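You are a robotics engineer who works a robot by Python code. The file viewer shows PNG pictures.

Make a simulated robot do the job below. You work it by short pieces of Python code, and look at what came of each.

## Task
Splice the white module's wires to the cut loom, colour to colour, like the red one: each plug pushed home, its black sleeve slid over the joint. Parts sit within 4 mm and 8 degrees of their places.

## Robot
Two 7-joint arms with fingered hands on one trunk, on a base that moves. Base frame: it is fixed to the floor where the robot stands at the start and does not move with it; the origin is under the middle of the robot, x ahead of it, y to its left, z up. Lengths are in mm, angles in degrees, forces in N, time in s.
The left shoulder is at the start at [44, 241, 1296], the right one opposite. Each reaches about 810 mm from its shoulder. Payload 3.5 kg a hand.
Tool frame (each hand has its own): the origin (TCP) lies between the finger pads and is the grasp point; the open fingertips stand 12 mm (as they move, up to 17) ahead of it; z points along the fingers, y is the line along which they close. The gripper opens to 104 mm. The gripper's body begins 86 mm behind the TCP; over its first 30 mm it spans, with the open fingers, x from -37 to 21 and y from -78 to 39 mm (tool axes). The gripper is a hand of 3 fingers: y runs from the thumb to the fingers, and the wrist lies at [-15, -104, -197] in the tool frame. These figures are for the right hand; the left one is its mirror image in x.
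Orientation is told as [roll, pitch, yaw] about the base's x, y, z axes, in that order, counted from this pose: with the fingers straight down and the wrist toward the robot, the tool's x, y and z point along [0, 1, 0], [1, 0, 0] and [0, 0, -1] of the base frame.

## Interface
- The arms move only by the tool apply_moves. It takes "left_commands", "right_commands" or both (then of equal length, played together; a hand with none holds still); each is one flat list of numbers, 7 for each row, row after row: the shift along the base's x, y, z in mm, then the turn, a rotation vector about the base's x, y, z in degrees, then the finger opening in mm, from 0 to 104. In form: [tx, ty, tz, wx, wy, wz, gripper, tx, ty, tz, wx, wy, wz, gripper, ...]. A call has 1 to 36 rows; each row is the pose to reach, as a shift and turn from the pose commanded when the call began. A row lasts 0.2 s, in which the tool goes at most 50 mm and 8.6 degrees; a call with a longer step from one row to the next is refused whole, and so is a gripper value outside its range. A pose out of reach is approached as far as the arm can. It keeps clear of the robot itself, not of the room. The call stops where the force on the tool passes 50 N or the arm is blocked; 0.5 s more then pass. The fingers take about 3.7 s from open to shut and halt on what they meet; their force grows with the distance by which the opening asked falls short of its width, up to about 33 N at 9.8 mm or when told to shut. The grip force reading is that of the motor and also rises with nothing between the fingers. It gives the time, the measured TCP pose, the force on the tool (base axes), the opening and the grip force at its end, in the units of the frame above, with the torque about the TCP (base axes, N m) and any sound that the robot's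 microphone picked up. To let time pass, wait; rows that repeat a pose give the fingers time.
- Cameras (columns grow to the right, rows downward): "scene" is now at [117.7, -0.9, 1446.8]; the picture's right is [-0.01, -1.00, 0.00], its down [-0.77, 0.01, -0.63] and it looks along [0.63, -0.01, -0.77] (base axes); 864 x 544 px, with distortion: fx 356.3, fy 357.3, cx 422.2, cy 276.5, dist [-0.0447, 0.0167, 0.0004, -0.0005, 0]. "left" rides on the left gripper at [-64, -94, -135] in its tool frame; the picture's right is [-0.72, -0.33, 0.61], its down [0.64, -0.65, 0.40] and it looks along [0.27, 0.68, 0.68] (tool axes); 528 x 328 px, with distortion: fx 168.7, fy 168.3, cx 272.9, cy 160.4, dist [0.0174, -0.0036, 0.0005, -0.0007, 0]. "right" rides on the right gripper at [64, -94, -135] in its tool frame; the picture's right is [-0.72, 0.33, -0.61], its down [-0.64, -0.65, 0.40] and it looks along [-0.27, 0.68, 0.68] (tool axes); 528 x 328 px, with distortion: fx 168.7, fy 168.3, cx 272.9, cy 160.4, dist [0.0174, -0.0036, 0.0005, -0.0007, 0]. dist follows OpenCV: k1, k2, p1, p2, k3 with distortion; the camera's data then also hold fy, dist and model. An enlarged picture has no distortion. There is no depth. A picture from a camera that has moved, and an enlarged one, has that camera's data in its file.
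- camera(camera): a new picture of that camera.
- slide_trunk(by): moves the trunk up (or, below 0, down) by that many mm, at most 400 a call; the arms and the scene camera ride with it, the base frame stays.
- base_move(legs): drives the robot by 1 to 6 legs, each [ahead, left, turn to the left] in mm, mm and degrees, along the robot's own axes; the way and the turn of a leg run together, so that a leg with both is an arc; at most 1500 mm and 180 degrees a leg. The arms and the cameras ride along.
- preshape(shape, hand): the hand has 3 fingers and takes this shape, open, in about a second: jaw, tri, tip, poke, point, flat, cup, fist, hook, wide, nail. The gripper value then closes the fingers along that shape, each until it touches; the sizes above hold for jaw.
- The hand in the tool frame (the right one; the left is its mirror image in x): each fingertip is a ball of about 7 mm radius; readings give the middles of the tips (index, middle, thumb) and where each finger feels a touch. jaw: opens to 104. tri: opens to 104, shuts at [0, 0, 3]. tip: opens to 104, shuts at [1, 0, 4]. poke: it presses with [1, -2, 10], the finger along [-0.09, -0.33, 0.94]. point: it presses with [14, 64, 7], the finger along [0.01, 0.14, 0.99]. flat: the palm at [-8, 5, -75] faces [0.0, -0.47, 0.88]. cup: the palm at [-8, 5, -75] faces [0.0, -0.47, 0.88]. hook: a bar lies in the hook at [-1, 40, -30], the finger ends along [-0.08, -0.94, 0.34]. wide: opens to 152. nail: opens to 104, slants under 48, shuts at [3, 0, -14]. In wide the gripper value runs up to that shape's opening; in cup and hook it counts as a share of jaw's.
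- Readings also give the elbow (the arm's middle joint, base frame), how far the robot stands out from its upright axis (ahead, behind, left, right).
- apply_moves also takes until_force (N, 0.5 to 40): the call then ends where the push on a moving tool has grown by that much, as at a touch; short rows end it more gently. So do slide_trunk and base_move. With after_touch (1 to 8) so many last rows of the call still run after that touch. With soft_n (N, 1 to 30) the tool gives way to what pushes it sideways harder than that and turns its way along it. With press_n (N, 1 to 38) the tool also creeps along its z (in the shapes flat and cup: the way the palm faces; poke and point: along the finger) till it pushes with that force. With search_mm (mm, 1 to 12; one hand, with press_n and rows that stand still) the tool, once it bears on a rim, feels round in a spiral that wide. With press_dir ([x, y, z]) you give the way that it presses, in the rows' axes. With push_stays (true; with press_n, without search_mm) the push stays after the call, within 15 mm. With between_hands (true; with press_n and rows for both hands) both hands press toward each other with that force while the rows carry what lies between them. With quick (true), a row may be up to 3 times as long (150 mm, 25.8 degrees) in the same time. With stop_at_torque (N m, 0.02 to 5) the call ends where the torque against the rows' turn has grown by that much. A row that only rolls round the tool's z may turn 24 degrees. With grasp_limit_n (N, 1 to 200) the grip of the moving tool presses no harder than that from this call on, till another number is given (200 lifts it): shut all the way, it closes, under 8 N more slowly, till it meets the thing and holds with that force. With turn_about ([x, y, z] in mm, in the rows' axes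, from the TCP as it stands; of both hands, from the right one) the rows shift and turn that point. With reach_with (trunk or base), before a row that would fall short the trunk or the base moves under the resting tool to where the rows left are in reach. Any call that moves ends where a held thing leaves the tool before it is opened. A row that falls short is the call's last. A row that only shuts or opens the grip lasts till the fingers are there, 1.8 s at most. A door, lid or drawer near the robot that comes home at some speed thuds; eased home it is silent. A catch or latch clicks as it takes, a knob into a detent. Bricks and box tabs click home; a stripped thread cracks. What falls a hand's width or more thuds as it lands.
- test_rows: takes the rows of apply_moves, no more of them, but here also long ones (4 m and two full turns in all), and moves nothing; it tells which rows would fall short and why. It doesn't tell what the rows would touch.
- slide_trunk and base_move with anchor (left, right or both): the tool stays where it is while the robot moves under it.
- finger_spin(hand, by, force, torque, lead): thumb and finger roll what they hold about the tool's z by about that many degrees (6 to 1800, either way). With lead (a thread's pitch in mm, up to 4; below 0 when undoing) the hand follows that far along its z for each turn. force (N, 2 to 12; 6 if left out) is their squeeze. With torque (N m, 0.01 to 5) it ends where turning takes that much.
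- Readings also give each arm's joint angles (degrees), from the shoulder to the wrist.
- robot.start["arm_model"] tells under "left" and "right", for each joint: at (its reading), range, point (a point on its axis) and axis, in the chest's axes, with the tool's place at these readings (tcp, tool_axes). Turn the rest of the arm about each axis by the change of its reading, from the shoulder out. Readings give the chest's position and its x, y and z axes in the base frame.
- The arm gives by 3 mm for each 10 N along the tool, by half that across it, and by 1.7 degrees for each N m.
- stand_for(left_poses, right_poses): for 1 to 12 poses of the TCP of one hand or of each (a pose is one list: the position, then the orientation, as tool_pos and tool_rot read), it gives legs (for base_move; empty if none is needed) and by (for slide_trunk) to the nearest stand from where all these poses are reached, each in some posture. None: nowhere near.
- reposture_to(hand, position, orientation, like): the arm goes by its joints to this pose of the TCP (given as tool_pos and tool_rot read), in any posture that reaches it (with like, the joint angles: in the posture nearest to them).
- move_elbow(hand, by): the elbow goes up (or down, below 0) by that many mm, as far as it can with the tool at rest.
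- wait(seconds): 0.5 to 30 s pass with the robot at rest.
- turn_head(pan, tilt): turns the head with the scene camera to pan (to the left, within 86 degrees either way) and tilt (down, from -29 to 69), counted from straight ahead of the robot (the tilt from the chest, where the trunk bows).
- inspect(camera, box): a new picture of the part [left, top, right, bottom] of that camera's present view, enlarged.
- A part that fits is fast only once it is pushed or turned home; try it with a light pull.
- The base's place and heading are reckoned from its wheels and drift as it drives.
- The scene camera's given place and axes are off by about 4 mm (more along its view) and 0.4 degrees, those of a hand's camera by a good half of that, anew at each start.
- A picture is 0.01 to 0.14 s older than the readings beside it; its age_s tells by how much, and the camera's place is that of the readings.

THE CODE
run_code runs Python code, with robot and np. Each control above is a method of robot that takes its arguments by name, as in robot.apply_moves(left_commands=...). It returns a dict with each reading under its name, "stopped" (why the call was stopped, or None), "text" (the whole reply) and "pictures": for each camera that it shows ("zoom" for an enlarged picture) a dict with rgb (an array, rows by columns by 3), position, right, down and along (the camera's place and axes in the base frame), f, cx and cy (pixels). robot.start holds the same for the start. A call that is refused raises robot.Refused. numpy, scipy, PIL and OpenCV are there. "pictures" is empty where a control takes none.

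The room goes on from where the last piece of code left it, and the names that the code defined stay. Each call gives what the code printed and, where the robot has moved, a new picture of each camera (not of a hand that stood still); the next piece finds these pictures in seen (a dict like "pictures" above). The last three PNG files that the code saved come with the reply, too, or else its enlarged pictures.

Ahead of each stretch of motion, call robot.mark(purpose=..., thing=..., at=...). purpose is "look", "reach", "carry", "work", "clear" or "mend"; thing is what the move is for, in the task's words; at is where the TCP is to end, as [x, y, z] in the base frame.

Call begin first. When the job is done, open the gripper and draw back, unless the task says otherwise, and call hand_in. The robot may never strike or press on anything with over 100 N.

Request:
begin()

```text
The code runs in /workdir/runs/start0.
time: 0.0
left_tool_pos: [374.1, 166.5, 1030.5]
left_tool_rot: [0.0, 0.0, 0.0]
left_contact_force: [0.4, 0.1, 0.2]
left_moment: [-0.01, -0.01, -0.01]
left_width: 103.8
left_finger_force: 0.0
left_shape: jaw
left_fingertips: [[-6.3, 57.7, 3.3], [11.5, 58.8, 4.1], [-0.3, -58.8, 2.0]]
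left_joint angles: [13.6, 6.1, -18.5, 142.0, -3.4, -114.3, 17.8]
left_elbow: [120.6, 265.6, 1002.0]
right_tool_pos: [409.5, -142.8, 1095.3]
right_tool_rot: [0.0, 0.1, 0.0]
right_contact_force: [0.5, -0.3, -0.4]
right_moment: [0.0, 0.01, 0.02]
right_width: 103.6
right_finger_force: 0.0
right_shape: jaw
right_fingertips: [[5.9, 58.5, 3.3], [-11.0, 59.3, 3.6], [0.0, -58.6, 1.6]]
right_joint angles: [52.7, 32.6, -46.0, 135.5, 34.6, -115.0, 63.1]
right_elbow: [257.5, -385.1, 1134.8]
trunk travel left (down, up): [-392.0, 362.0]
robot x, y, heading: [-1.8, 0.9, -0.1]
stands out: [485.0, 240.0, 326.0, 459.0]
chest position: [24.4, 0.4, 1297.2]
chest axes: [[0.9978, 0.0, -0.0659], [0.0, 1.0, 0.0], [0.0659, 0.0, 0.9978]]
head pan, tilt: [-0.7, 50.8]
at 0 s; pictures: scene, right, left
```

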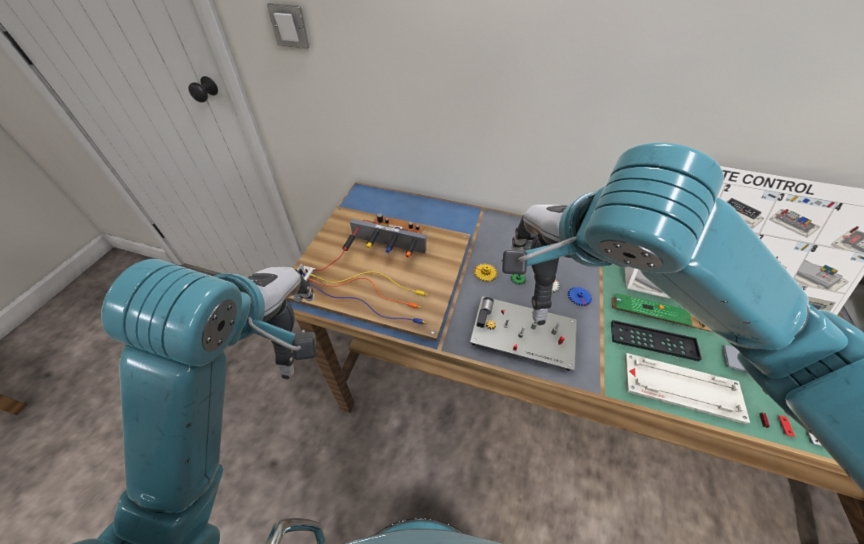

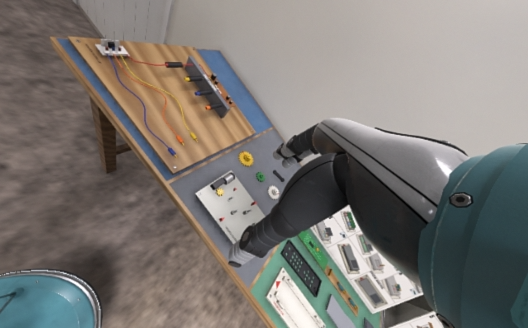

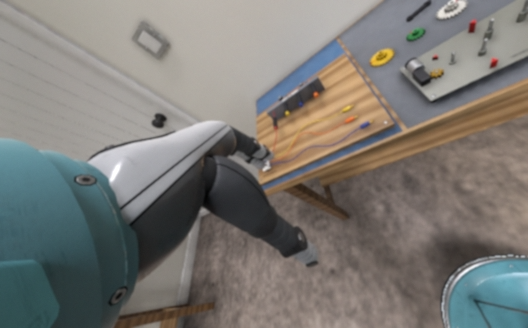

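```python
from PIL import Image
import cv2
def sv(p,n):
    Image.fromarray(p['rgb']).save(n)
r=robot.inspect(camera='scene',box=[280,190,480,350]); z1=r['pictures']['zoom']; sv(z1,'a.png'); print(r['text'])
r=robot.inspect(camera='scene',box=[335,205,435,270]); z2=r['pictures']['zoom']; sv(z2,'b.png')
r=robot.inspect(camera='right',box=[80,25,260,185]); z3=r['pictures']['zoom']; sv(z3,'c.png')
print({k:v for k,v in z1.items() if k!='rgb'}, z1['rgb'].shape)
print(robot.start.keys())
print(robot.start['arm_model'])
```

```text
3.38 times; it has an f, cx and cy of its own
{'position': array([ 1.1770e+02, -9.0000e-01,  1.4468e+03]), 'right': array([-0.0118, -0.9999,  0.    ]), 'down': array([-0.7745,  0.0092, -0.6326]), 'along': array([ 0.6325, -0.0075, -0.7745]), 'f': 1204.6, 'cx': 576.1, 'cy': 294.3, 'age_s': 0.05} (544, 864, 3)
dict_keys(['stopped', 'text', 'time', 'left_tool_pos', 'left_tool_rot', 'left_contact_force', 'left_moment', 'left_width', 'left_finger_force', 'left_shape', 'left_fingertips', 'left_joint angles', 'left_elbow', 'right_tool_pos', 'right_tool_rot', 'right_contact_force', 'right_moment', 'right_width', 'right_finger_force', 'right_shape', 'right_fingertips', 'right_joint angles', 'right_elbow', 'trunk travel left (down, up)', 'robot x, y, heading', 'stands out', 'chest position', 'chest axes', 'head pan, tilt', 'pictures', 'arm_model'])
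{'left': {'at': [13.62, 6.14, -18.47, 141.99, -3.43, -114.32, 17.77], 'range': [[-66.0, 170.0], [-23.0, 147.0], [-147.0, 147.0], [2.0, 144.0], [-164.0, 164.0], [-115.0, 115.0], [-172.0, 172.0]], 'point': [[20.0, 173.5, 0.0], [20.0, 240.5, 0.0], [41.2, 250.2, -87.4], [117.3, 263.7, -286.0], [177.1, 233.7, -220.5], [250.6, 181.0, -54.2], [286.5, 181.0, -95.8]], 'axis': [[0.0, -1.0, 0.0], [0.9719, 0.0, 0.2355], [-0.2341, -0.1069, 0.9663], [-0.284, -0.9431, -0.1732], [-0.3882, 0.2782, -0.8786], [-0.231, -0.9523, -0.1995], [-0.6531, -0.0002, 0.7573]], 'slides': [False, False, False, False, False, False, False], 'tcp': [367.8, 166.0, -244.1], 'tool_axes': [[-0.0002, 1.0, 0.0002], [0.9978, 0.0002, 0.0658], [0.0658, 0.0002, -0.9978]]}, 'right': {'at': [52.67, 32.59, -45.95, 135.47, 34.6, -115.03, 63.15], 'range': [[-66.0, 170.0], [-23.0, 147.0], [-147.0, 147.0], [2.0, 144.0], [-164.0, 164.0], [-115.0, 115.0], [-172.0, 172.0]], 'point': [[20.0, -173.5, 0.0], [20.0, -240.5, 0.0], [80.6, -289.3, -46.2], [243.0, -385.6, -145.0], [274.5, -312.0, -96.4], [280.9, -158.9, 14.7], [316.8, -158.9, -26.9]], 'axis': [[0.0, -1.0, 0.0], [-0.6064, 0.0, -0.7951], [0.6699, -0.5386, -0.5109], [0.1381, -0.5858, 0.7986], [0.034, 0.8087, 0.5873], [0.6758, -0.4515, 0.5826], [0.6528, -0.0005, -0.7575]], 'slides': [False, False, False, False, False, False, False], 'tcp': [398.0, -143.9, -175.3], 'tool_axes': [[0.0002, 1.0, -0.0005], [0.9979, -0.0002, 0.0654], [0.0654, -0.0005, -0.9979]]}}
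at 0 s; pictures: a.png, b.png, c.png
```

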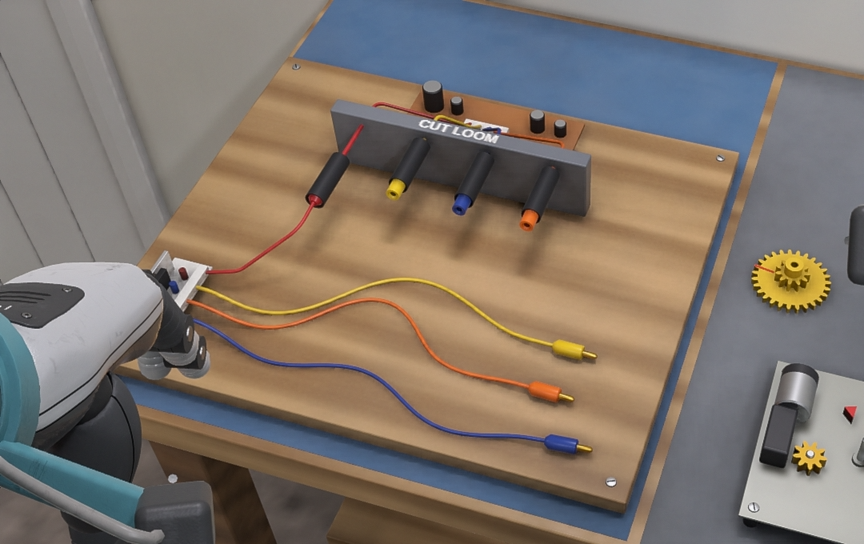

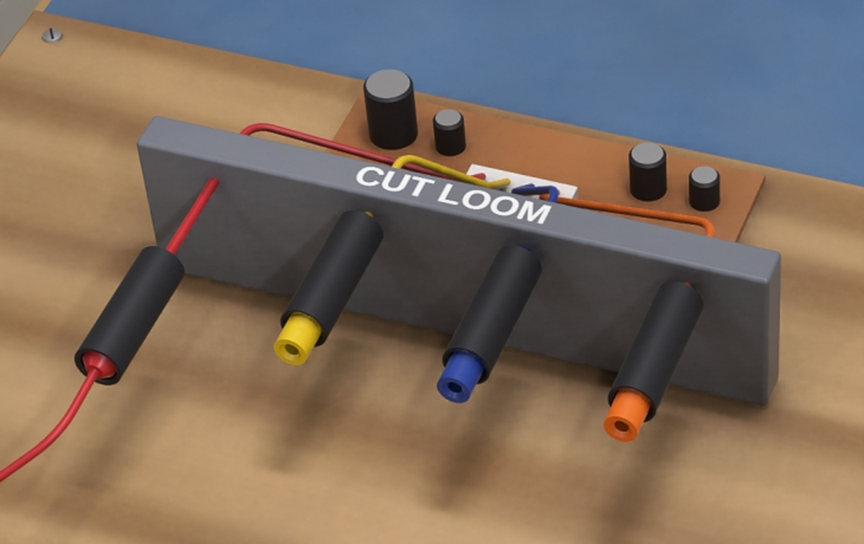

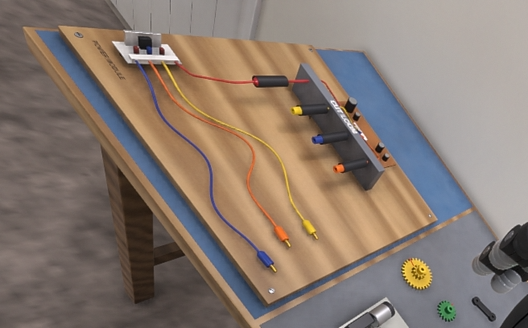

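```python
def zoom(cam,box,n=None):
    r=robot.inspect(camera=cam,box=[int(b) for b in box]); p=r['pictures']['zoom']
    if n: sv(p,n)
    return p
zs_pl=zoom('scene',[380,275,460,335],'a.png')
zr_pl=zoom('right',[150,115,220,175],'b.png')
zr_so=zoom('right',[158,50,238,120],'c.png')
for z in (zs_pl,zr_pl,zr_so,z2): print({k:v for k,v in z.items() if k!='rgb'}, z['rgb'].shape)
```

```text
{'position': array([ 1.1770e+02, -9.0000e-01,  1.4468e+03]), 'right': array([-0.0118, -0.9999,  0.    ]), 'down': array([-0.7745,  0.0092, -0.6326]), 'along': array([ 0.6325, -0.0075, -0.7745]), 'f': 3232.7, 'cx': 452.0, 'cy': 13.8, 'age_s': 0.05} (544, 864, 3)
{'position': array([ 315.3,  -80.7, 1233.2]), 'right': array([ 0.3271, -0.7195,  0.6126]), 'down': array([-0.6531, -0.6407, -0.4038]), 'along': array([ 0.683 , -0.268 , -0.6795]), 'f': 924.0, 'cx': 741.6, 'cy': 248.5, 'age_s': 0.025} (328, 528, 3)
{'position': array([ 315.3,  -80.7, 1233.2]), 'right': array([ 0.3271, -0.7195,  0.6126]), 'down': array([-0.6531, -0.6407, -0.4038]), 'along': array([ 0.683 , -0.268 , -0.6795]), 'f': 794.3, 'cx': 613.4, 'cy': 517.7, 'age_s': 0.025} (328, 528, 3)
{'position': array([ 1.1770e+02, -9.0000e-01,  1.4468e+03]), 'right': array([-0.0118, -0.9999,  0.    ]), 'down': array([-0.7745,  0.0092, -0.6326]), 'along': array([ 0.6325, -0.0075, -0.7745]), 'f': 2975.3, 'cx': 743.7, 'cy': 597.9, 'age_s': 0.05} (544, 864, 3)
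at 0 s; pictures: a.png, b.png, c.png
```

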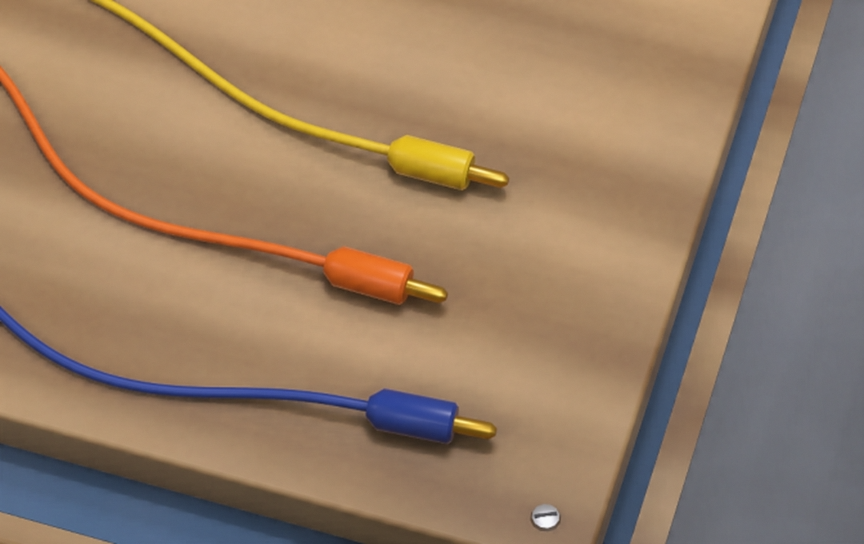

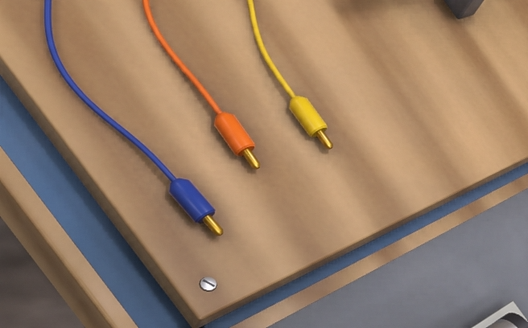

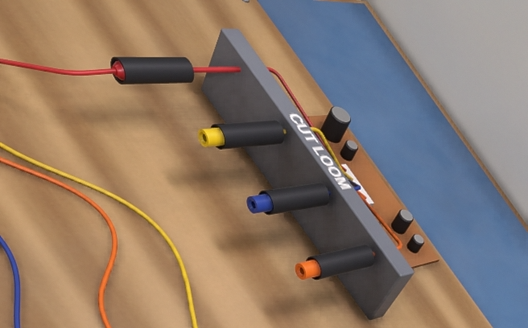

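```python
np.set_printoptions(precision=2,suppress=True,linewidth=150)
def ray(p,u,v):
    if 'dist' in p and p.get('dist') is not None:
        K=np.array([[p['f'],0,p['cx']],[0,p.get('fy',p['f']),p['cy']],[0,0,1]])
        x,y=cv2.undistortPoints(np.array([[[u,v]]],float),K,np.array(p['dist'],float))[0,0]
    else:
        x=(u-p['cx'])/p['f']; y=(v-p['cy'])/p['f']
    d=np.array(p['along'])+x*np.array(p['right'])+y*np.array(p['down'])
    return np.array(p['position'],float),d/np.linalg.norm(d)
def tri(*obs):
    A=np.zeros((3,3));b=np.zeros(3);rs=[]
    for p,u,v in obs:
        o,d=ray(p,u,v);M=np.eye(3)-np.outer(d,d);A+=M;b+=M@o;rs.append((o,M))
    X=np.linalg.solve(A,b)
    return X,[round(float(np.linalg.norm(M@(X-o))),2) for o,M in rs]
def onz(p,u,v,z):
    o,d=ray(p,u,v);return o+d*(z-o[2])/d[2]
def proj(p,X):
    v=np.array(X,float)-p['position']; z=v@p['along']; x=v@p['right']/z; y=v@p['down']/z
    if p.get('dist') is not None:
        k1,k2,p1,p2,k3=p['dist']; r2=x*x+y*y; s=1+k1*r2+k2*r2*r2
        x,y=x*s+2*p1*x*y+p2*(r2+2*x*x), y*s+p1*(r2+2*y*y)+2*p2*x*y
    return np.array([p['cx']+p['f']*x,p['cy']+p.get('fy',p['f'])*y])
P={'ytip':((zs_pl,508,181),(zr_pl,331,148)),'yrear':((zs_pl,388,151),(zr_pl,293,98)),
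'otip':((zs_pl,447,297),(zr_pl,257,167)),'orear':((zs_pl,324,262),(zr_pl,219,113)),
'btip':((zs_pl,496,432),(zr_pl,221,234)),'brear':((zs_pl,367,406),(zr_pl,173,180)),
'screw':((zs_pl,545,516),(zr_pl,208,284)),
'ysock':((z2,291,349),(zr_so,203,137)),'bsock':((z2,455,387),(zr_so,253,204)),'osock':((z2,622,426),(zr_so,301,270)),
'wallTL':((z2,138,145),(zr_so,221,29)),'wallTR':((z2,773,284),(zr_so,400,277)),'wallBR':((z2,768,404),(zr_so,372,320)),
'redexit':((z2,214,183),(zr_so,240,70)),'redrear':((z2,95,369),(zr_so,113,71))}
for k,v in P.items(): print(k,*tri(*v))
zl=zoom('left',[250,50,400,185],'a.png')
zl2=zoom('left',[325,90,400,140],'b.png')
zl3=zoom('left',[260,75,335,125],'c.png')
print(robot.start['pictures']['left'].keys())
```

```text
ytip [622.85 -20.06 766.15] [4.88, 4.88]
yrear [626.58  10.93 775.  ] [4.93, 4.93]
otip [583.54  -3.3  769.79] [4.67, 4.67]
orear [591.34  27.5  775.04] [4.82, 4.82]
btip [546.99 -14.81 762.25] [3.89, 3.89]
brear [549.3   16.83 771.96] [4.19, 4.19]
screw [526.79 -26.65 754.17] [3.16, 3.16]
ysock [714.61 120.37 838.34] [5.38, 5.38]
bsock [700.28  73.   837.6 ] [5.66, 5.66]
osock [684.35  25.72 838.18] [5.7, 5.7]
wallTL [788.76 169.99 849.8 ] [5.85, 5.85]
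wallTR [716.61 -17.93 860.74] [5.64, 5.64]
wallBR [735.29 -16.75 793.18] [6.63, 6.63]
redexit [784.21 148.38 838.92] [6.16, 6.16]
redrear [708.3  175.97 836.41] [4.66, 4.66]
dict_keys(['position', 'right', 'down', 'along', 'f', 'cx', 'cy', 'fy', 'dist', 'model', 'age_s', 'rgb'])
at 0 s; pictures: a.png, b.png, c.png
```

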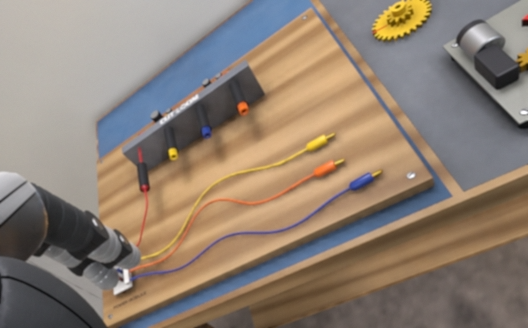

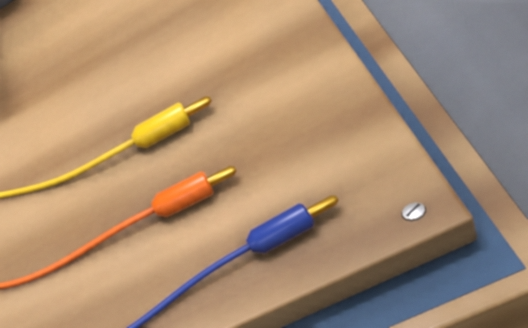

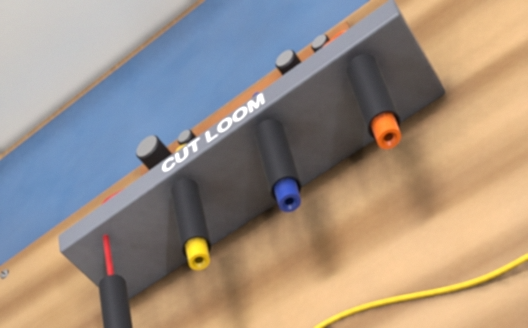

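```python
from scipy.optimize import least_squares
from scipy.spatial.transform import Rotation as Rot
for z in (z1,z2,zs_pl): z['cam']='scene'
for z in (z3,zr_pl,zr_so): z['cam']='right'
for z in (zl,zl2,zl3): z['cam']='left'
OBS={k:list(v) for k,v in P.items()}
del OBS['wallTL'],OBS['wallTR'],OBS['wallBR']
def add(k,p,u,v): OBS.setdefault(k,[]).append((p,u,v))
add('ytip',zl2,211,100);add('yrear',zl2,133,142);add('otip',zl2,235,170);add('orear',zl2,153,209);add('btip',zl2,338,199);add('brear',zl2,248,246);add('screw',zl2,414,211)
add('ysock',zl3,198,259);add('bsock',zl3,290,201);add('osock',zl3,389,138);add('redexit',zl3,106,237)
for k,v in OBS.items():
    print(k,*tri(*v))
    if len(v)==3: print('    RL',*tri(v[1],v[2]),'  SL',*tri(v[0],v[2]))
za=zoom('scene',[285,195,385,305],'a.png'); za['cam']='scene'
zb=zoom('scene',[420,220,600,380],'b.png'); zb['cam']='scene'
zc=zoom('right',[70,25,170,85],'c.png'); zc['cam']='right'
```

```text
ytip [600.69 -22.15 799.01] [6.43, 4.83, 1.71]
    RL [604.93 -23.21 798.65] [1.53, 1.53]   SL [585.9  -18.91 813.64] [3.17, 3.17]
yrear [608.8    7.75 801.09] [6.41, 4.65, 1.83]
    RL [613.16   6.83 800.63] [1.33, 1.33]   SL [591.46  10.36 818.55] [3.06, 3.06]
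otip [566.09  -6.17 798.97] [6.41, 4.52, 2.05]
    RL [569.08  -6.87 800.19] [1.38, 1.38]   SL [553.07  -3.81 812.95] [3.55, 3.55]
orear [574.89  23.25 801.76] [6.57, 4.63, 2.12]
    RL [578.17  22.35 802.67] [1.42, 1.42]   SL [557.42  25.27 821.1 ] [3.29, 3.29]
btip [528.21 -17.69 797.65] [6.26, 4.28, 2.32]
    RL [530.33 -18.51 800.05] [1.37, 1.37]   SL [517.02 -15.14 810.97] [3.62, 3.62]
brear [534.31  12.83 800.28] [6.39, 4.06, 2.55]
    RL [536.46  12.03 802.78] [1.05, 1.05]   SL [521.43  14.72 815.95] [3.81, 3.81]
screw [507.83 -28.99 793.39] [6.28, 3.8, 2.75]
    RL [509.65 -29.86 796.4 ] [0.95, 0.95]   SL [497.94 -26.19 806.18] [3.93, 3.93]
ysock [708.5  117.97 845.07] [5.92, 5.0, 0.93]
    RL [716.54 118.47 841.93] [1.51, 1.51]   SL [681.54 115.83 865.57] [0.93, 0.93]
bsock [694.79  71.39 843.66] [6.0, 5.43, 0.6]
    RL [702.81  71.35 840.44] [1.96, 1.96]   SL [672.34  71.65 860.47] [1.44, 1.44]
osock [680.53  25.05 842.64] [5.98, 5.47, 0.52]
    RL [688.25  24.61 839.54] [2.04, 2.04]   SL [663.19  26.83 855.21] [2.08, 2.08]
redexit [779.79 146.62 843.1 ] [6.47, 5.92, 0.57]
    RL [791.61 148.   838.19] [1.92, 1.92]   SL [749.71 143.35 862.88] [0.26, 0.26]
redrear [708.3  175.97 836.41] [4.66, 4.66]
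at 0 s; pictures: a.png, b.png, c.png
```

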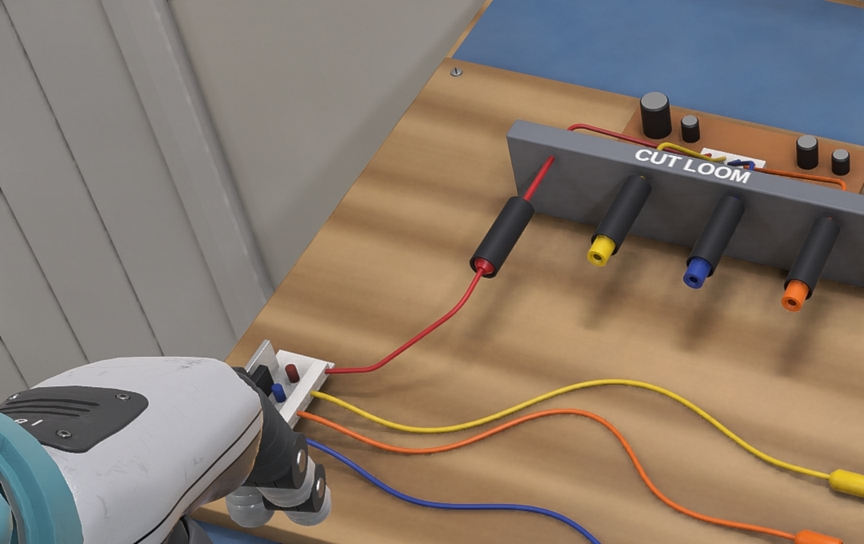

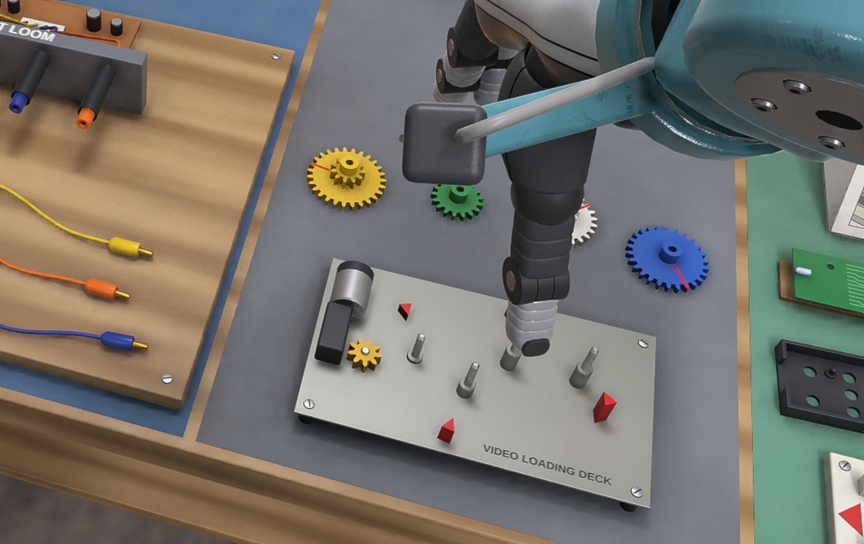

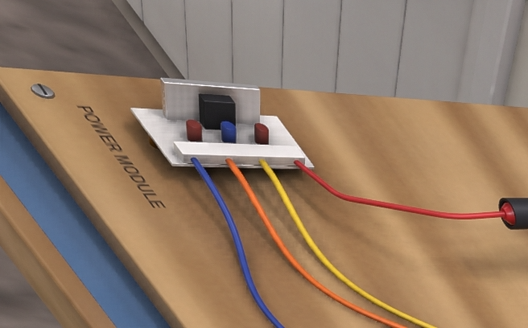

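```python
poses=[[609,-8,800,0,0,-15],[533,-3,800,0,0,-11],[690,126,842,0,0,73],[750,108,842,0,0,73],[660,33,842,0,0,73],[750,108,900,0,0,73]]
print(robot.stand_for(right_poses=poses))
zf=zoom('right',[210,120,330,280],'a.png')
zg=zoom('scene',[250,380,560,544],'b.png')
zh=zoom('left',[230,130,340,280],'c.png')
S=robot.start['pictures']
for k in S: S[k]['cam']=k
print('base front',onz(S['scene'],420,519,300),onz(S['scene'],420,519,200),onz(S['scene'],420,519,100))
print('leg foot',onz(S['scene'],348,411,0))
print('table edge',onz(S['scene'],296,310,775),onz(S['scene'],600,405,775),onz(S['scene'],356,183,775))
print('wall foot',onz(S['scene'],110,247,0),onz(S['scene'],180,265,0))
```

```text
{'stopped': None, 'text': 'legs: [[225.0, 150.0, 0.0]]\nby: -100.0', 'legs': [[225.0, 150.0, 0.0]], 'by': -100.0, 'pictures': {}}
base front [210.5    3.73 300.  ] [218.59   4.13 200.  ] [226.68   4.54 100.  ]
leg foot [604.58 292.43   0.  ]
table edge [571.75 280.48 775.  ] [ 347.44 -342.32  775.  ] [1043.71  194.22  775.  ]
wall foot [1540.72 1784.49    0.  ] [1396.52 1310.9     0.  ]
at 0 s; pictures: scene, a.png, b.png, c.png
```

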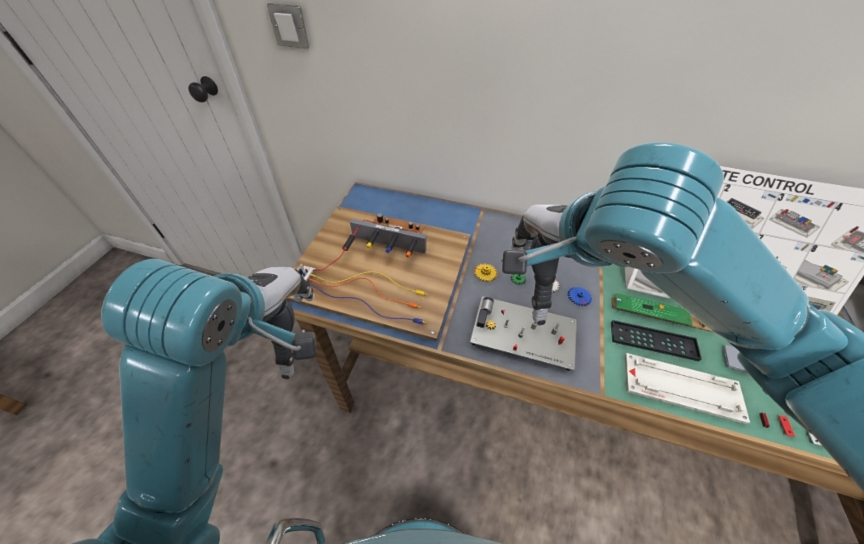

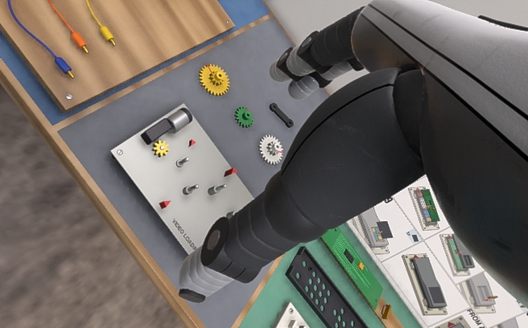

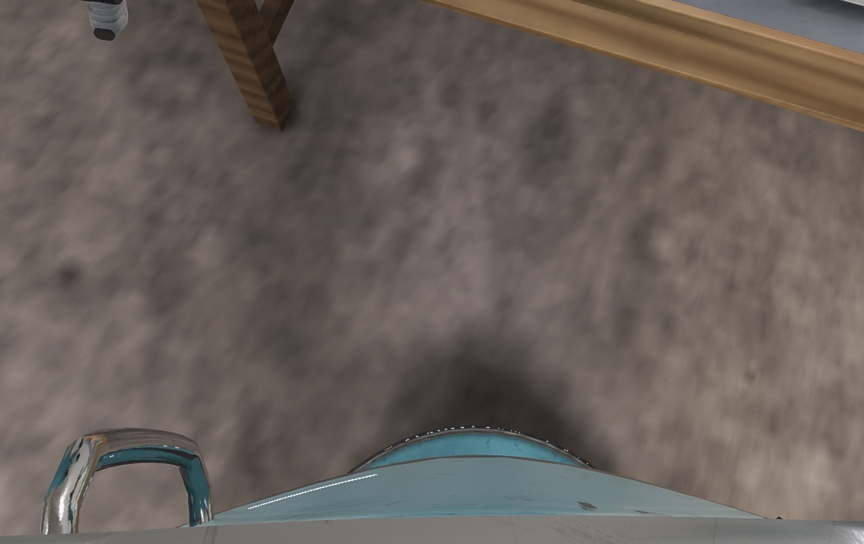

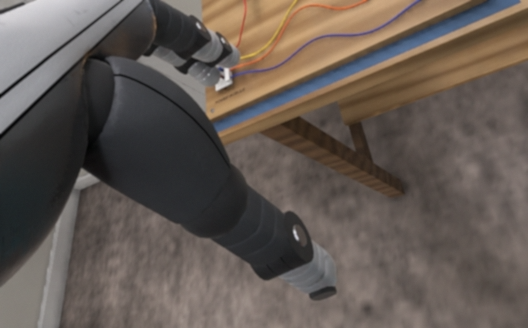

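```python
EPOCH=0
def zoom(cam,box,n=None):
    r=robot.inspect(camera=cam,box=[int(round(b)) for b in box]); p=r['pictures']['zoom']; p['cam']=cam; p['ep']=EPOCH
    if n: sv(p,n)
    return p
for z in (z1,z2,zs_pl,z3,zr_pl,zr_so,zl,zl2,zl3,za,zb,zc): z['ep']=0
SZ={'scene':(864,544),'left':(528,328),'right':(528,328)}
def cam(c):
    p=robot.camera(camera=c)['pictures'][c]; p['cam']=c; p['ep']=EPOCH; return p
def zat(c,X,half,n=None,full=None):
    full=full or cam(c); u,v=proj(full,X); W,H=SZ[c]; hw=half*W/H
    u=np.clip(u,hw,W-hw); v=np.clip(v,half,H-half)
    return zoom(c,[u-hw,v-half,u+hw,v+half],n)
scr={'s_nr':[509.6,-29.8,796],'s_fr':onz(z1,720,158,797),'s_fl':onz(z1,296,67,797),'s_nl':onz(zc,42,91,797)}
print(scr)
tiles=[];Z={}
for c in ('scene','right','left'):
    row=[]
    for k,X in scr.items():
        p=zat(c,X,45 if c=='scene' else 27,full=S[c]); Z[c,k]=p
        u,v=proj(p,X); u0=int(np.clip(u-50,0,p['rgb'].shape[1]-100)); v0=int(np.clip(v-50,0,p['rgb'].shape[0]-100))
        p['o']=(u0,v0)
        row.append(cv2.resize(p['rgb'][v0:v0+100,u0:u0+100],None,fx=3,fy=3,interpolation=cv2.INTER_CUBIC))
    tiles.append(np.hstack(row))
Image.fromarray(np.vstack(tiles)).save('a.png')
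```

```text
{'s_nr': [509.6, -29.8, 796], 's_fr': array([ 782.11, -119.22,  797.  ]), 's_fl': array([892.73, 220.55, 797.  ]), 's_nl': array([622.12, 316.19, 797.  ])}
at 0 s; pictures: a.png
```

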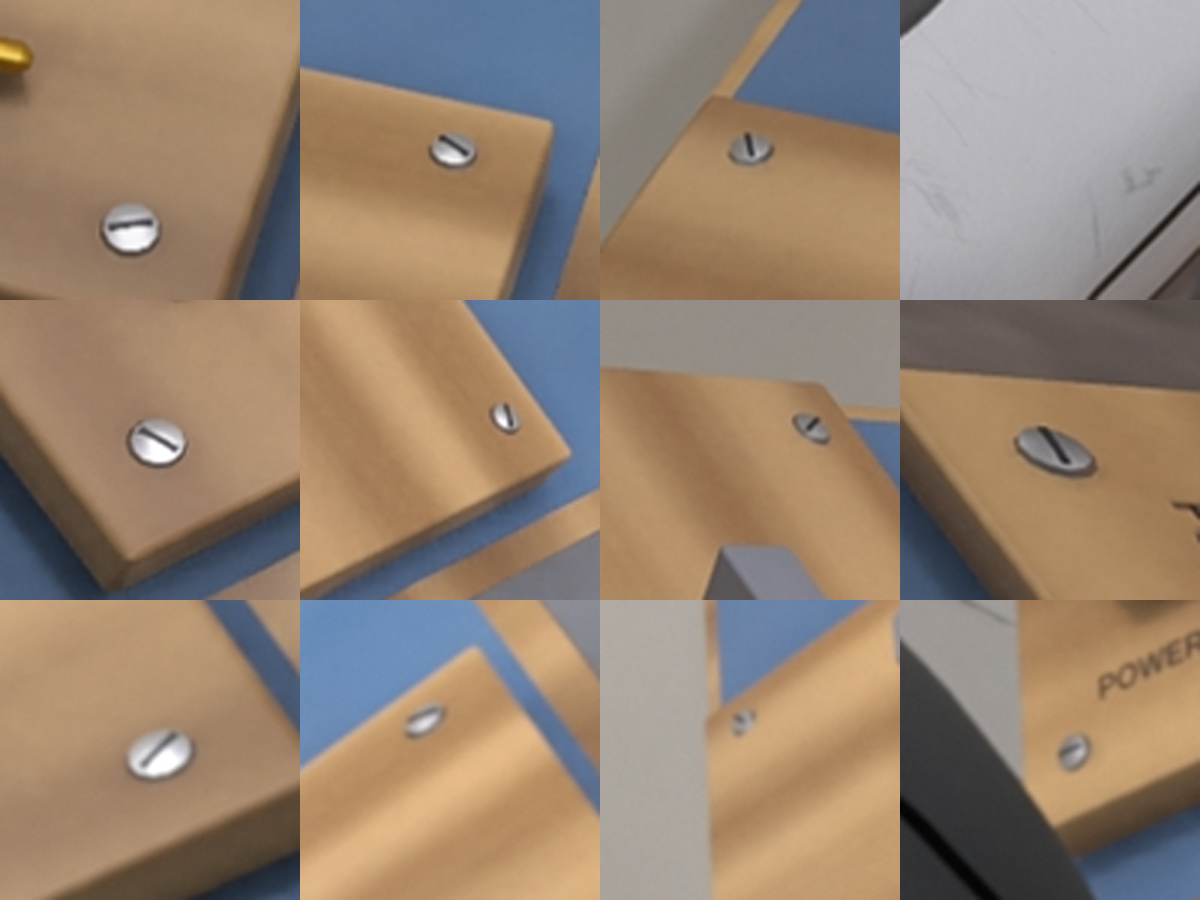

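```python
del OBS['screw']
def addt(k,p,U,V,s=3,T=300):
    add(k,p,p['o'][0]+((U%T)+.5)/s-.5,p['o'][1]+((V%T)+.5)/s-.5)
for (c,k),(U,V) in {('scene','s_nr'):(131,227),('scene','s_fr'):(453,149),('scene','s_fl'):(751,147),
 ('right','s_nr'):(158,441),('right','s_fr'):(506,417),('right','s_fl'):(812,427),('right','s_nl'):(1055,449),
 ('left','s_nr'):(160,753),('left','s_fr'):(425,720),('left','s_fl'):(742,720),('left','s_nl'):(1073,750)}.items(): addt(k,Z[c,k],U,V)
CAMS=['scene','right','left']
CAL={c:np.zeros(6) for c in CAMS}; DR={0:np.zeros(3)}
def corr(p,cal=None,dr=None,extra=None):
    cal=cal or CAL; dr=dr or DR
    e=cal[p['cam']]
    if extra is not None: e=e+extra
    R=np.column_stack([p['right'],p['down'],p['along']])
    o=np.array(p['position'],float)+R@e[:3]; R=R@Rot.from_rotvec(np.radians(e[3:])).as_matrix()
    d=dr.get(p.get('ep',EPOCH))
    if d is not None:
        Rz=Rot.from_rotvec([0,0,np.radians(d[2])]).as_matrix(); o=Rz@o+[d[0],d[1],0]; R=Rz@R
    q=dict(p); q.update(position=o,right=R[:,0],down=R[:,1],along=R[:,2]); return q
PTS={}
EXTRA=[]
def BA(verbose=True):
    global CAL,DR,PTS
    keys=[k for k in OBS if len(OBS[k])>=2]
    eps=sorted({p['ep'] for k in keys for p,_,_ in OBS[k]}-{EPOCH})
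    x0=np.concatenate([CAL[c] for c in CAMS]+[DR.get(e,np.zeros(3)) for e in eps]+[PTS.get(k,tri(*OBS[k])[0]) for k in keys])
    def unpack(x):
        cal={c:x[6*i:6*i+6] for i,c in enumerate(CAMS)}; n=18
        dr={e:x[n+3*i:n+3*i+3] for i,e in enumerate(eps)}; dr[EPOCH]=np.zeros(3); n+=3*len(eps)
        return cal,dr,{k:x[n+3*i:n+3*i+3] for i,k in enumerate(keys)}
    def res(x,rep=False):
        cal,dr,pt=unpack(x); r=[]; cache={}
        for k in keys:
            for p,u,v in OBS[k]:
                if id(p) not in cache: cache[id(p)]=corr(p,cal,dr)
                e=proj(cache[id(p)],pt[k])-[u,v]; r+=list(e/(1.0 if p['cam']!='scene' else p['f']/2140))
                if rep and np.linalg.norm(e)>2: print('  big',k,p['cam'],p['ep'],e)
        for c in CAMS:
            s=np.array([3,3,5,.35,.35,.35])*(1 if c=='scene' else .6); r+=list(cal[c]/s)
        for e in eps: r+=list(dr[e]/[6,6,.6])
        for grp in (['s_nr','s_fr','s_fl','s_nl'],['ysock','bsock','osock']):
            zs=np.array([pt[k][2] for k in grp]); r+=list((zs-zs.mean())/(0.1 if grp[0]=='s_nr' else 1))
        for f in EXTRA: r+=list(f(cal,dr,pt))
        return np.array(r)
    s=least_squares(res,x0,loss='soft_l1',f_scale=2.); CAL,DR,PTS=unpack(s.x); res(s.x,verbose)
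    if verbose:
        print('cost',s.cost); print(CAL,DR)
        for k in keys: print(k,PTS[k],len(OBS[k]))
BA()
for a,b in (('s_nr','s_fr'),('s_nl','s_fl'),('s_nr','s_nl'),('s_fr','s_fl'),('osock','bsock'),('bsock','ysock'),('yrear','ytip'),('orear','otip'),('brear','btip'),('redrear','redexit')):
    d=PTS[b]-PTS[a]; print(a,b,np.linalg.norm(d).round(1),np.degrees(np.arctan2(d[1],d[0])).round(1))
```

```text
cost 9.57797443042642
{'scene': array([-0.32, -2.01,  1.2 ,  0.51,  0.23, -0.2 ]), 'right': array([-0.54,  1.65,  1.74, -0.01, -0.05,  0.  ]), 'left': array([-1.18, -0.08, -1.28,  0.03,  0.01, -0.06])} {0: array([0., 0., 0.])}
ytip [604.38 -23.79 798.98] 3
yrear [612.93   6.25 800.54] 3
otip [569.03  -7.75 799.71] 3
orear [578.07  21.75 802.13] 3
btip [530.1  -19.23 799.96] 3
brear [536.56  11.29 801.99] 3
ysock [717.54 118.2  840.59] 3
bsock [702.64  70.79 840.1 ] 3
osock [687.54  23.8  839.76] 3
redexit [790.31 147.53 838.21] 3
redrear [709.16 172.72 840.73] 2
s_nr [509.56 -30.46 796.53] 3
s_fr [ 798.33 -123.94  796.53] 3
s_fl [909.74 219.92 796.53] 3
s_nl [620.89 314.02 796.54] 2
s_nr s_fr 303.5 -17.9
s_nl s_fl 303.8 -18.0
s_nr s_nl 362.0 72.1
s_fr s_fl 361.5 72.0
osock bsock 49.4 72.2
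bsock ysock 49.7 72.5
yrear ytip 31.3 -105.9
orear otip 31.0 -107.0
brear btip 31.3 -101.9
redrear redexit 85.0 -17.2
at 0 s; pictures: none, as the robot has not moved
```

```python
AM=robot.start['arm_model']
R0=np.array([[0,1,0],[1,0,0],[0,0,-1.]]).T
def Rt(rpy): return Rot.from_euler('xyz',rpy,degrees=True).as_matrix()@R0
def fk(h,q):
    m=AM[h]; R=np.eye(3); t=np.zeros(3); pts=[]
    for i in range(7):
        a=np.array(m['axis'][i]); p=np.array(m['point'][i]); pts.append(R@p+t)
        Ri=Rot.from_rotvec(a*np.radians(q[i]-m['at'][i])).as_matrix()
        t=t+R@(p-Ri@p); R=R@Ri
    return R@np.array(m['tcp'])+t, R@np.array(m['tool_axes']).T, pts
def ik(h,pos,R,q0,w=.02):
    rg=np.array(AM[h]['range'])
    def f(q):
        p,Rq,_=fk(h,q); return np.r_[p-pos,Rot.from_matrix(Rq@R.T).as_rotvec()*300,w*(q-q0)]
    s=least_squares(f,np.clip(q0,rg[:,0]+.1,rg[:,1]-.1),bounds=(rg[:,0],rg[:,1])); return s.x,np.linalg.norm(s.fun[:6])
Rc=np.array(robot.start['chest axes']).T; pc=np.array(robot.start['chest position'])
seq=[[609,-5,880,0,0,-16],[609,-5,790,0,0,-16],[660,135,830,0,0,72],[750,108,830,0,0,72],[750,108,880,0,0,72],[575,12,860,0,0,-17],[660,33,830,0,0,72],[533,0,860,0,0,-12],[533,0,790,0,0,-12]]
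for b in ([225,150,-100],[210,160,-80],[230,170,-60]):
    print(b); q=np.array(AM['right']['at'])
    for s in seq:
        q,e=ik('right',Rc.T@(np.array(s[:3])-pc-b),Rc.T@Rt(s[3:]),q); print('  ',s,q.round(0),round(e,1),'elbow',(Rc@fk('right',q)[2][3]+pc+b).round(0))
```

```text
[225, 150, -100]
   [609, -5, 880, 0, 0, -16] [  37.   35.  -58.  134.   12. -110.   78.] 0.0 elbow [ 425. -243.  986.]
   [609, -5, 790, 0, 0, -16] [ 30.  36. -65. 123.   2. -95.  82.] 0.0 elbow [ 395. -248.  969.]
   [660, 135, 830, 0, 0, 72] [ 46.  24. -59.  97.  58. -65. -16.] 0.0 elbow [ 474. -190.  996.]
   [750, 108, 830, 0, 0, 72] [ 54.  18. -54.  73.  68. -64. -35.] 0.0 elbow [ 506. -161. 1021.]
   [750, 108, 880, 0, 0, 72] [ 58.  19. -53.  78.  69. -69. -30.] 0.0 elbow [ 515. -169. 1038.]
   [575, 12, 860, 0, 0, -17] [  11.   17.  -41.  136.  -15. -110.   53.] 0.0 elbow [ 328. -160.  907.]
   [660, 33, 830, 0, 0, 72] [ 25.  20. -22. 102.  53. -86. -40.] 0.0 elbow [ 400. -181.  938.]
   [533, 0, 860, 0, 0, -12] [-12.  -1. -27. 144. -29. -97.  23.] 3.0 elbow [212. -70. 899.]
   [533, 0, 790, 0, 0, -12] [-19.   3. -25. 134. -27. -81.  31.] 0.0 elbow [179. -92. 907.]
[210, 160, -80]
   [609, -5, 880, 0, 0, -16] [  36.   37.  -58.  130.   11. -104.   77.] 0.0 elbow [ 402. -242. 1006.]
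   [609, -5, 790, 0, 0, -16] [ 29.  37. -63. 118.   2. -89.  81.] 0.0 elbow [ 376. -239.  988.]
   [660, 135, 830, 0, 0, 72] [ 45.  23. -58.  92.  60. -63. -22.] 0.0 elbow [ 456. -177. 1012.]
   [750, 108, 830, 0, 0, 72] [ 54.  16. -53.  65.  70. -63. -42.] 0.0 elbow [ 493. -141. 1039.]
   [750, 108, 880, 0, 0, 72] [ 57.  18. -52.  71.  70. -68. -36.] 0.0 elbow [ 501. -152. 1055.]
   [575, 12, 860, 0, 0, -17] [   6.   14.  -35.  132.  -17. -103.   48.] 0.0 elbow [ 291. -137.  921.]
   [660, 33, 830, 0, 0, 72] [ 25.  17. -19.  96.  51. -86. -47.] 0.0 elbow [ 386. -158.  954.]
   [533, 0, 860, 0, 0, -12] [-16. -10. -18. 141. -28. -87.  13.] 0.0 elbow [180. -17. 929.]
   [533, 0, 790, 0, 0, -12] [-21.  -7. -15. 130. -25. -72.  19.] 0.0 elbow [156. -34. 933.]
[230, 170, -60]
   [609, -5, 880, 0, 0, -16] [  31.   40.  -59.  132.    8. -101.   79.] 0.0 elbow [ 401. -245. 1024.]
   [609, -5, 790, 0, 0, -16] [ 25.  39. -65. 118.  -1. -86.  83.] 0.0 elbow [ 378. -239. 1007.]
   [660, 135, 830, 0, 0, 72] [ 44.  27. -61.  95.  59. -58. -20.] 0.0 elbow [ 464. -185. 1030.]
   [750, 108, 830, 0, 0, 72] [ 51.  20. -56.  70.  71. -59. -40.] 0.0 elbow [ 500. -151. 1051.]
   [750, 108, 880, 0, 0, 72] [ 55.  22. -56.  77.  71. -64. -34.] 0.0 elbow [ 508. -163. 1067.]
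   [575, 12, 860, 0, 0, -17] [  1.  17. -35. 133. -18. -98.  50.] 0.0 elbow [ 281. -142.  942.]
   [660, 33, 830, 0, 0, 72] [ 21.  20. -20.  98.  53. -82. -47.] 0.0 elbow [ 385. -165.  970.]
   [533, 0, 860, 0, 0, -12] [-24. -14. -14. 141. -26. -78.   9.] 0.0 elbow [163.  10. 966.]
   [533, 0, 790, 0, 0, -12] [-27. -12. -11. 129. -24. -64.  14.] 0.0 elbow [149.  -5. 968.]
at 0 s; pictures: none, as the robot has not moved
```

```python
robot.mark(purpose='reach',thing='yellow plug',at=[610,-13,1005])
r=robot.base_move(legs=[[200,130,0]]); print(r['stopped'], r['robot x, y, heading'])
if not r['stopped']:
    r=robot.slide_trunk(by=-90); print(r['stopped'])
    r=robot.preshape(shape='nail',hand='right')
print(r['text']); last=r; EPOCH=1
```

```text
None [200.6, 129.1, 0.0]
None
time: 4.7
left_tool_pos: [578.4, 296.3, 928.7]
left_tool_rot: [0.0, 1.8, 0.2]
left_contact_force: [-1.4, -0.5, 0.5]
left_moment: [0.02, 0.01, 0.02]
left_width: 103.8
left_finger_force: 0.1
left_shape: jaw
left_fingertips: [[-6.3, 57.7, 3.3], [11.5, 58.8, 4.1], [-0.3, -58.8, 2.0]]
left_joint angles: [13.0, 3.6, -17.6, 143.8, -6.0, -114.7, 14.6]
left_elbow: [323.9, 381.6, 905.8]
right_tool_pos: [608.6, -12.0, 1005.5]
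right_tool_rot: [0.0, 0.1, 0.1]
right_contact_force: [0.8, 0.1, 0.2]
right_moment: [0.01, 0.03, 0.01]
right_width: 97.9
right_finger_force: 0.2
right_shape: nail
right_fingertips: [[0.0, 58.3, 1.8], [-9.3, -3.4, -44.0], [0.0, -58.6, 1.6]]
right_joint angles: [59.6, 35.8, -50.8, 140.0, 38.4, -115.2, 70.3]
right_elbow: [479.6, -270.1, 1063.9]
trunk travel left (down, up): [-302.0, 452.0]
robot x, y, heading: [201.0, 129.4, 0.0]
stands out: [477.0, 240.0, 312.0, 473.0]
chest position: [244.3, 129.6, 1207.5]
chest axes: [[0.992, 0.0016, -0.1258], [-0.0016, 1.0, 0.0], [0.1258, 0.0002, 0.9921]]
head pan, tilt: [-0.7, 50.8]
at 5 s; pictures: scene, right, left
```

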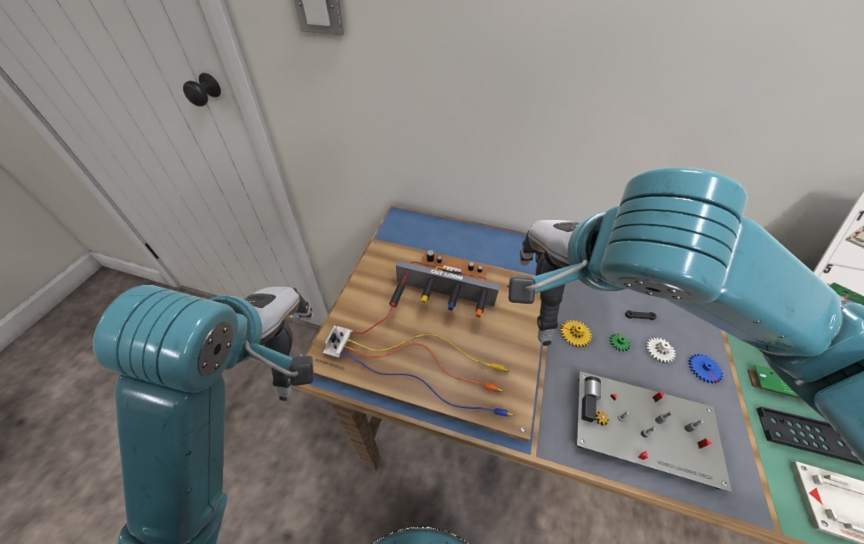

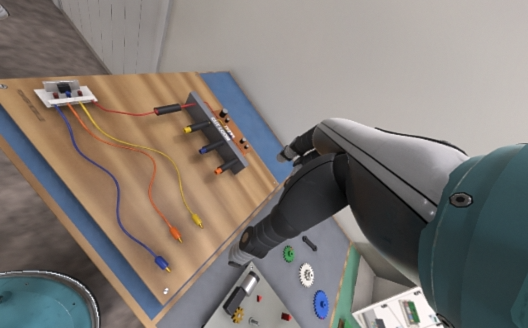

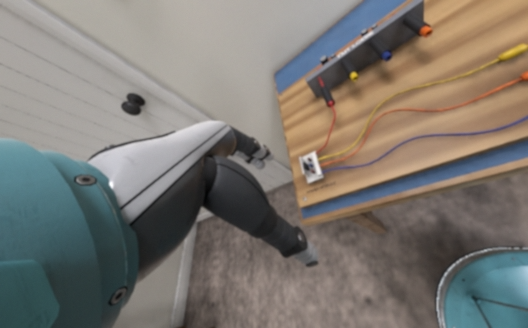

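```python
def tiles_for(items,name,T=100,s=3,cols=4):
    out=[];ps=[];full={}
    for c,k in items:
        if c not in full: full[c]=corr(cam(c))
        X=PTS[k] if isinstance(k,str) else k
        p=zat(c,X,45 if c=='scene' else 27,full=full[c])
        u,v=proj(corr(p),X); u0=int(np.clip(u-T/2,0,p['rgb'].shape[1]-T)); v0=int(np.clip(v-T/2,0,p['rgb'].shape[0]-T))
        p['o']=(u0,v0); ps.append((k,p))
        t=cv2.resize(p['rgb'][v0:v0+T,u0:u0+T],None,fx=s,fy=s,interpolation=cv2.INTER_CUBIC).copy()
        cv2.putText(t,c+' '+(k if isinstance(k,str) else ''),(3,14),0,.5,(255,255,255),1); out.append(t)
    while len(out)%cols: out.append(out[0]*0)
    Image.fromarray(np.vstack([np.hstack(out[i:i+cols]) for i in range(0,len(out),cols)])).save(name); return ps
TA=tiles_for([(c,k) for c in ('scene','right') for k in ('s_nr','s_fr','s_fl','s_nl')]+[('left','s_fl'),('left','s_nl')],'a.png')
TB=tiles_for([(c,k) for c in CAMS for k in ('ysock','bsock','osock','redexit')],'b.png')
TC=tiles_for([(c,k) for c in ('scene','right') for k in ('ytip','yrear','otip','orear','btip','brear')],'c.png')
```

```text
at 13 s; pictures: a.png, b.png, c.png
```

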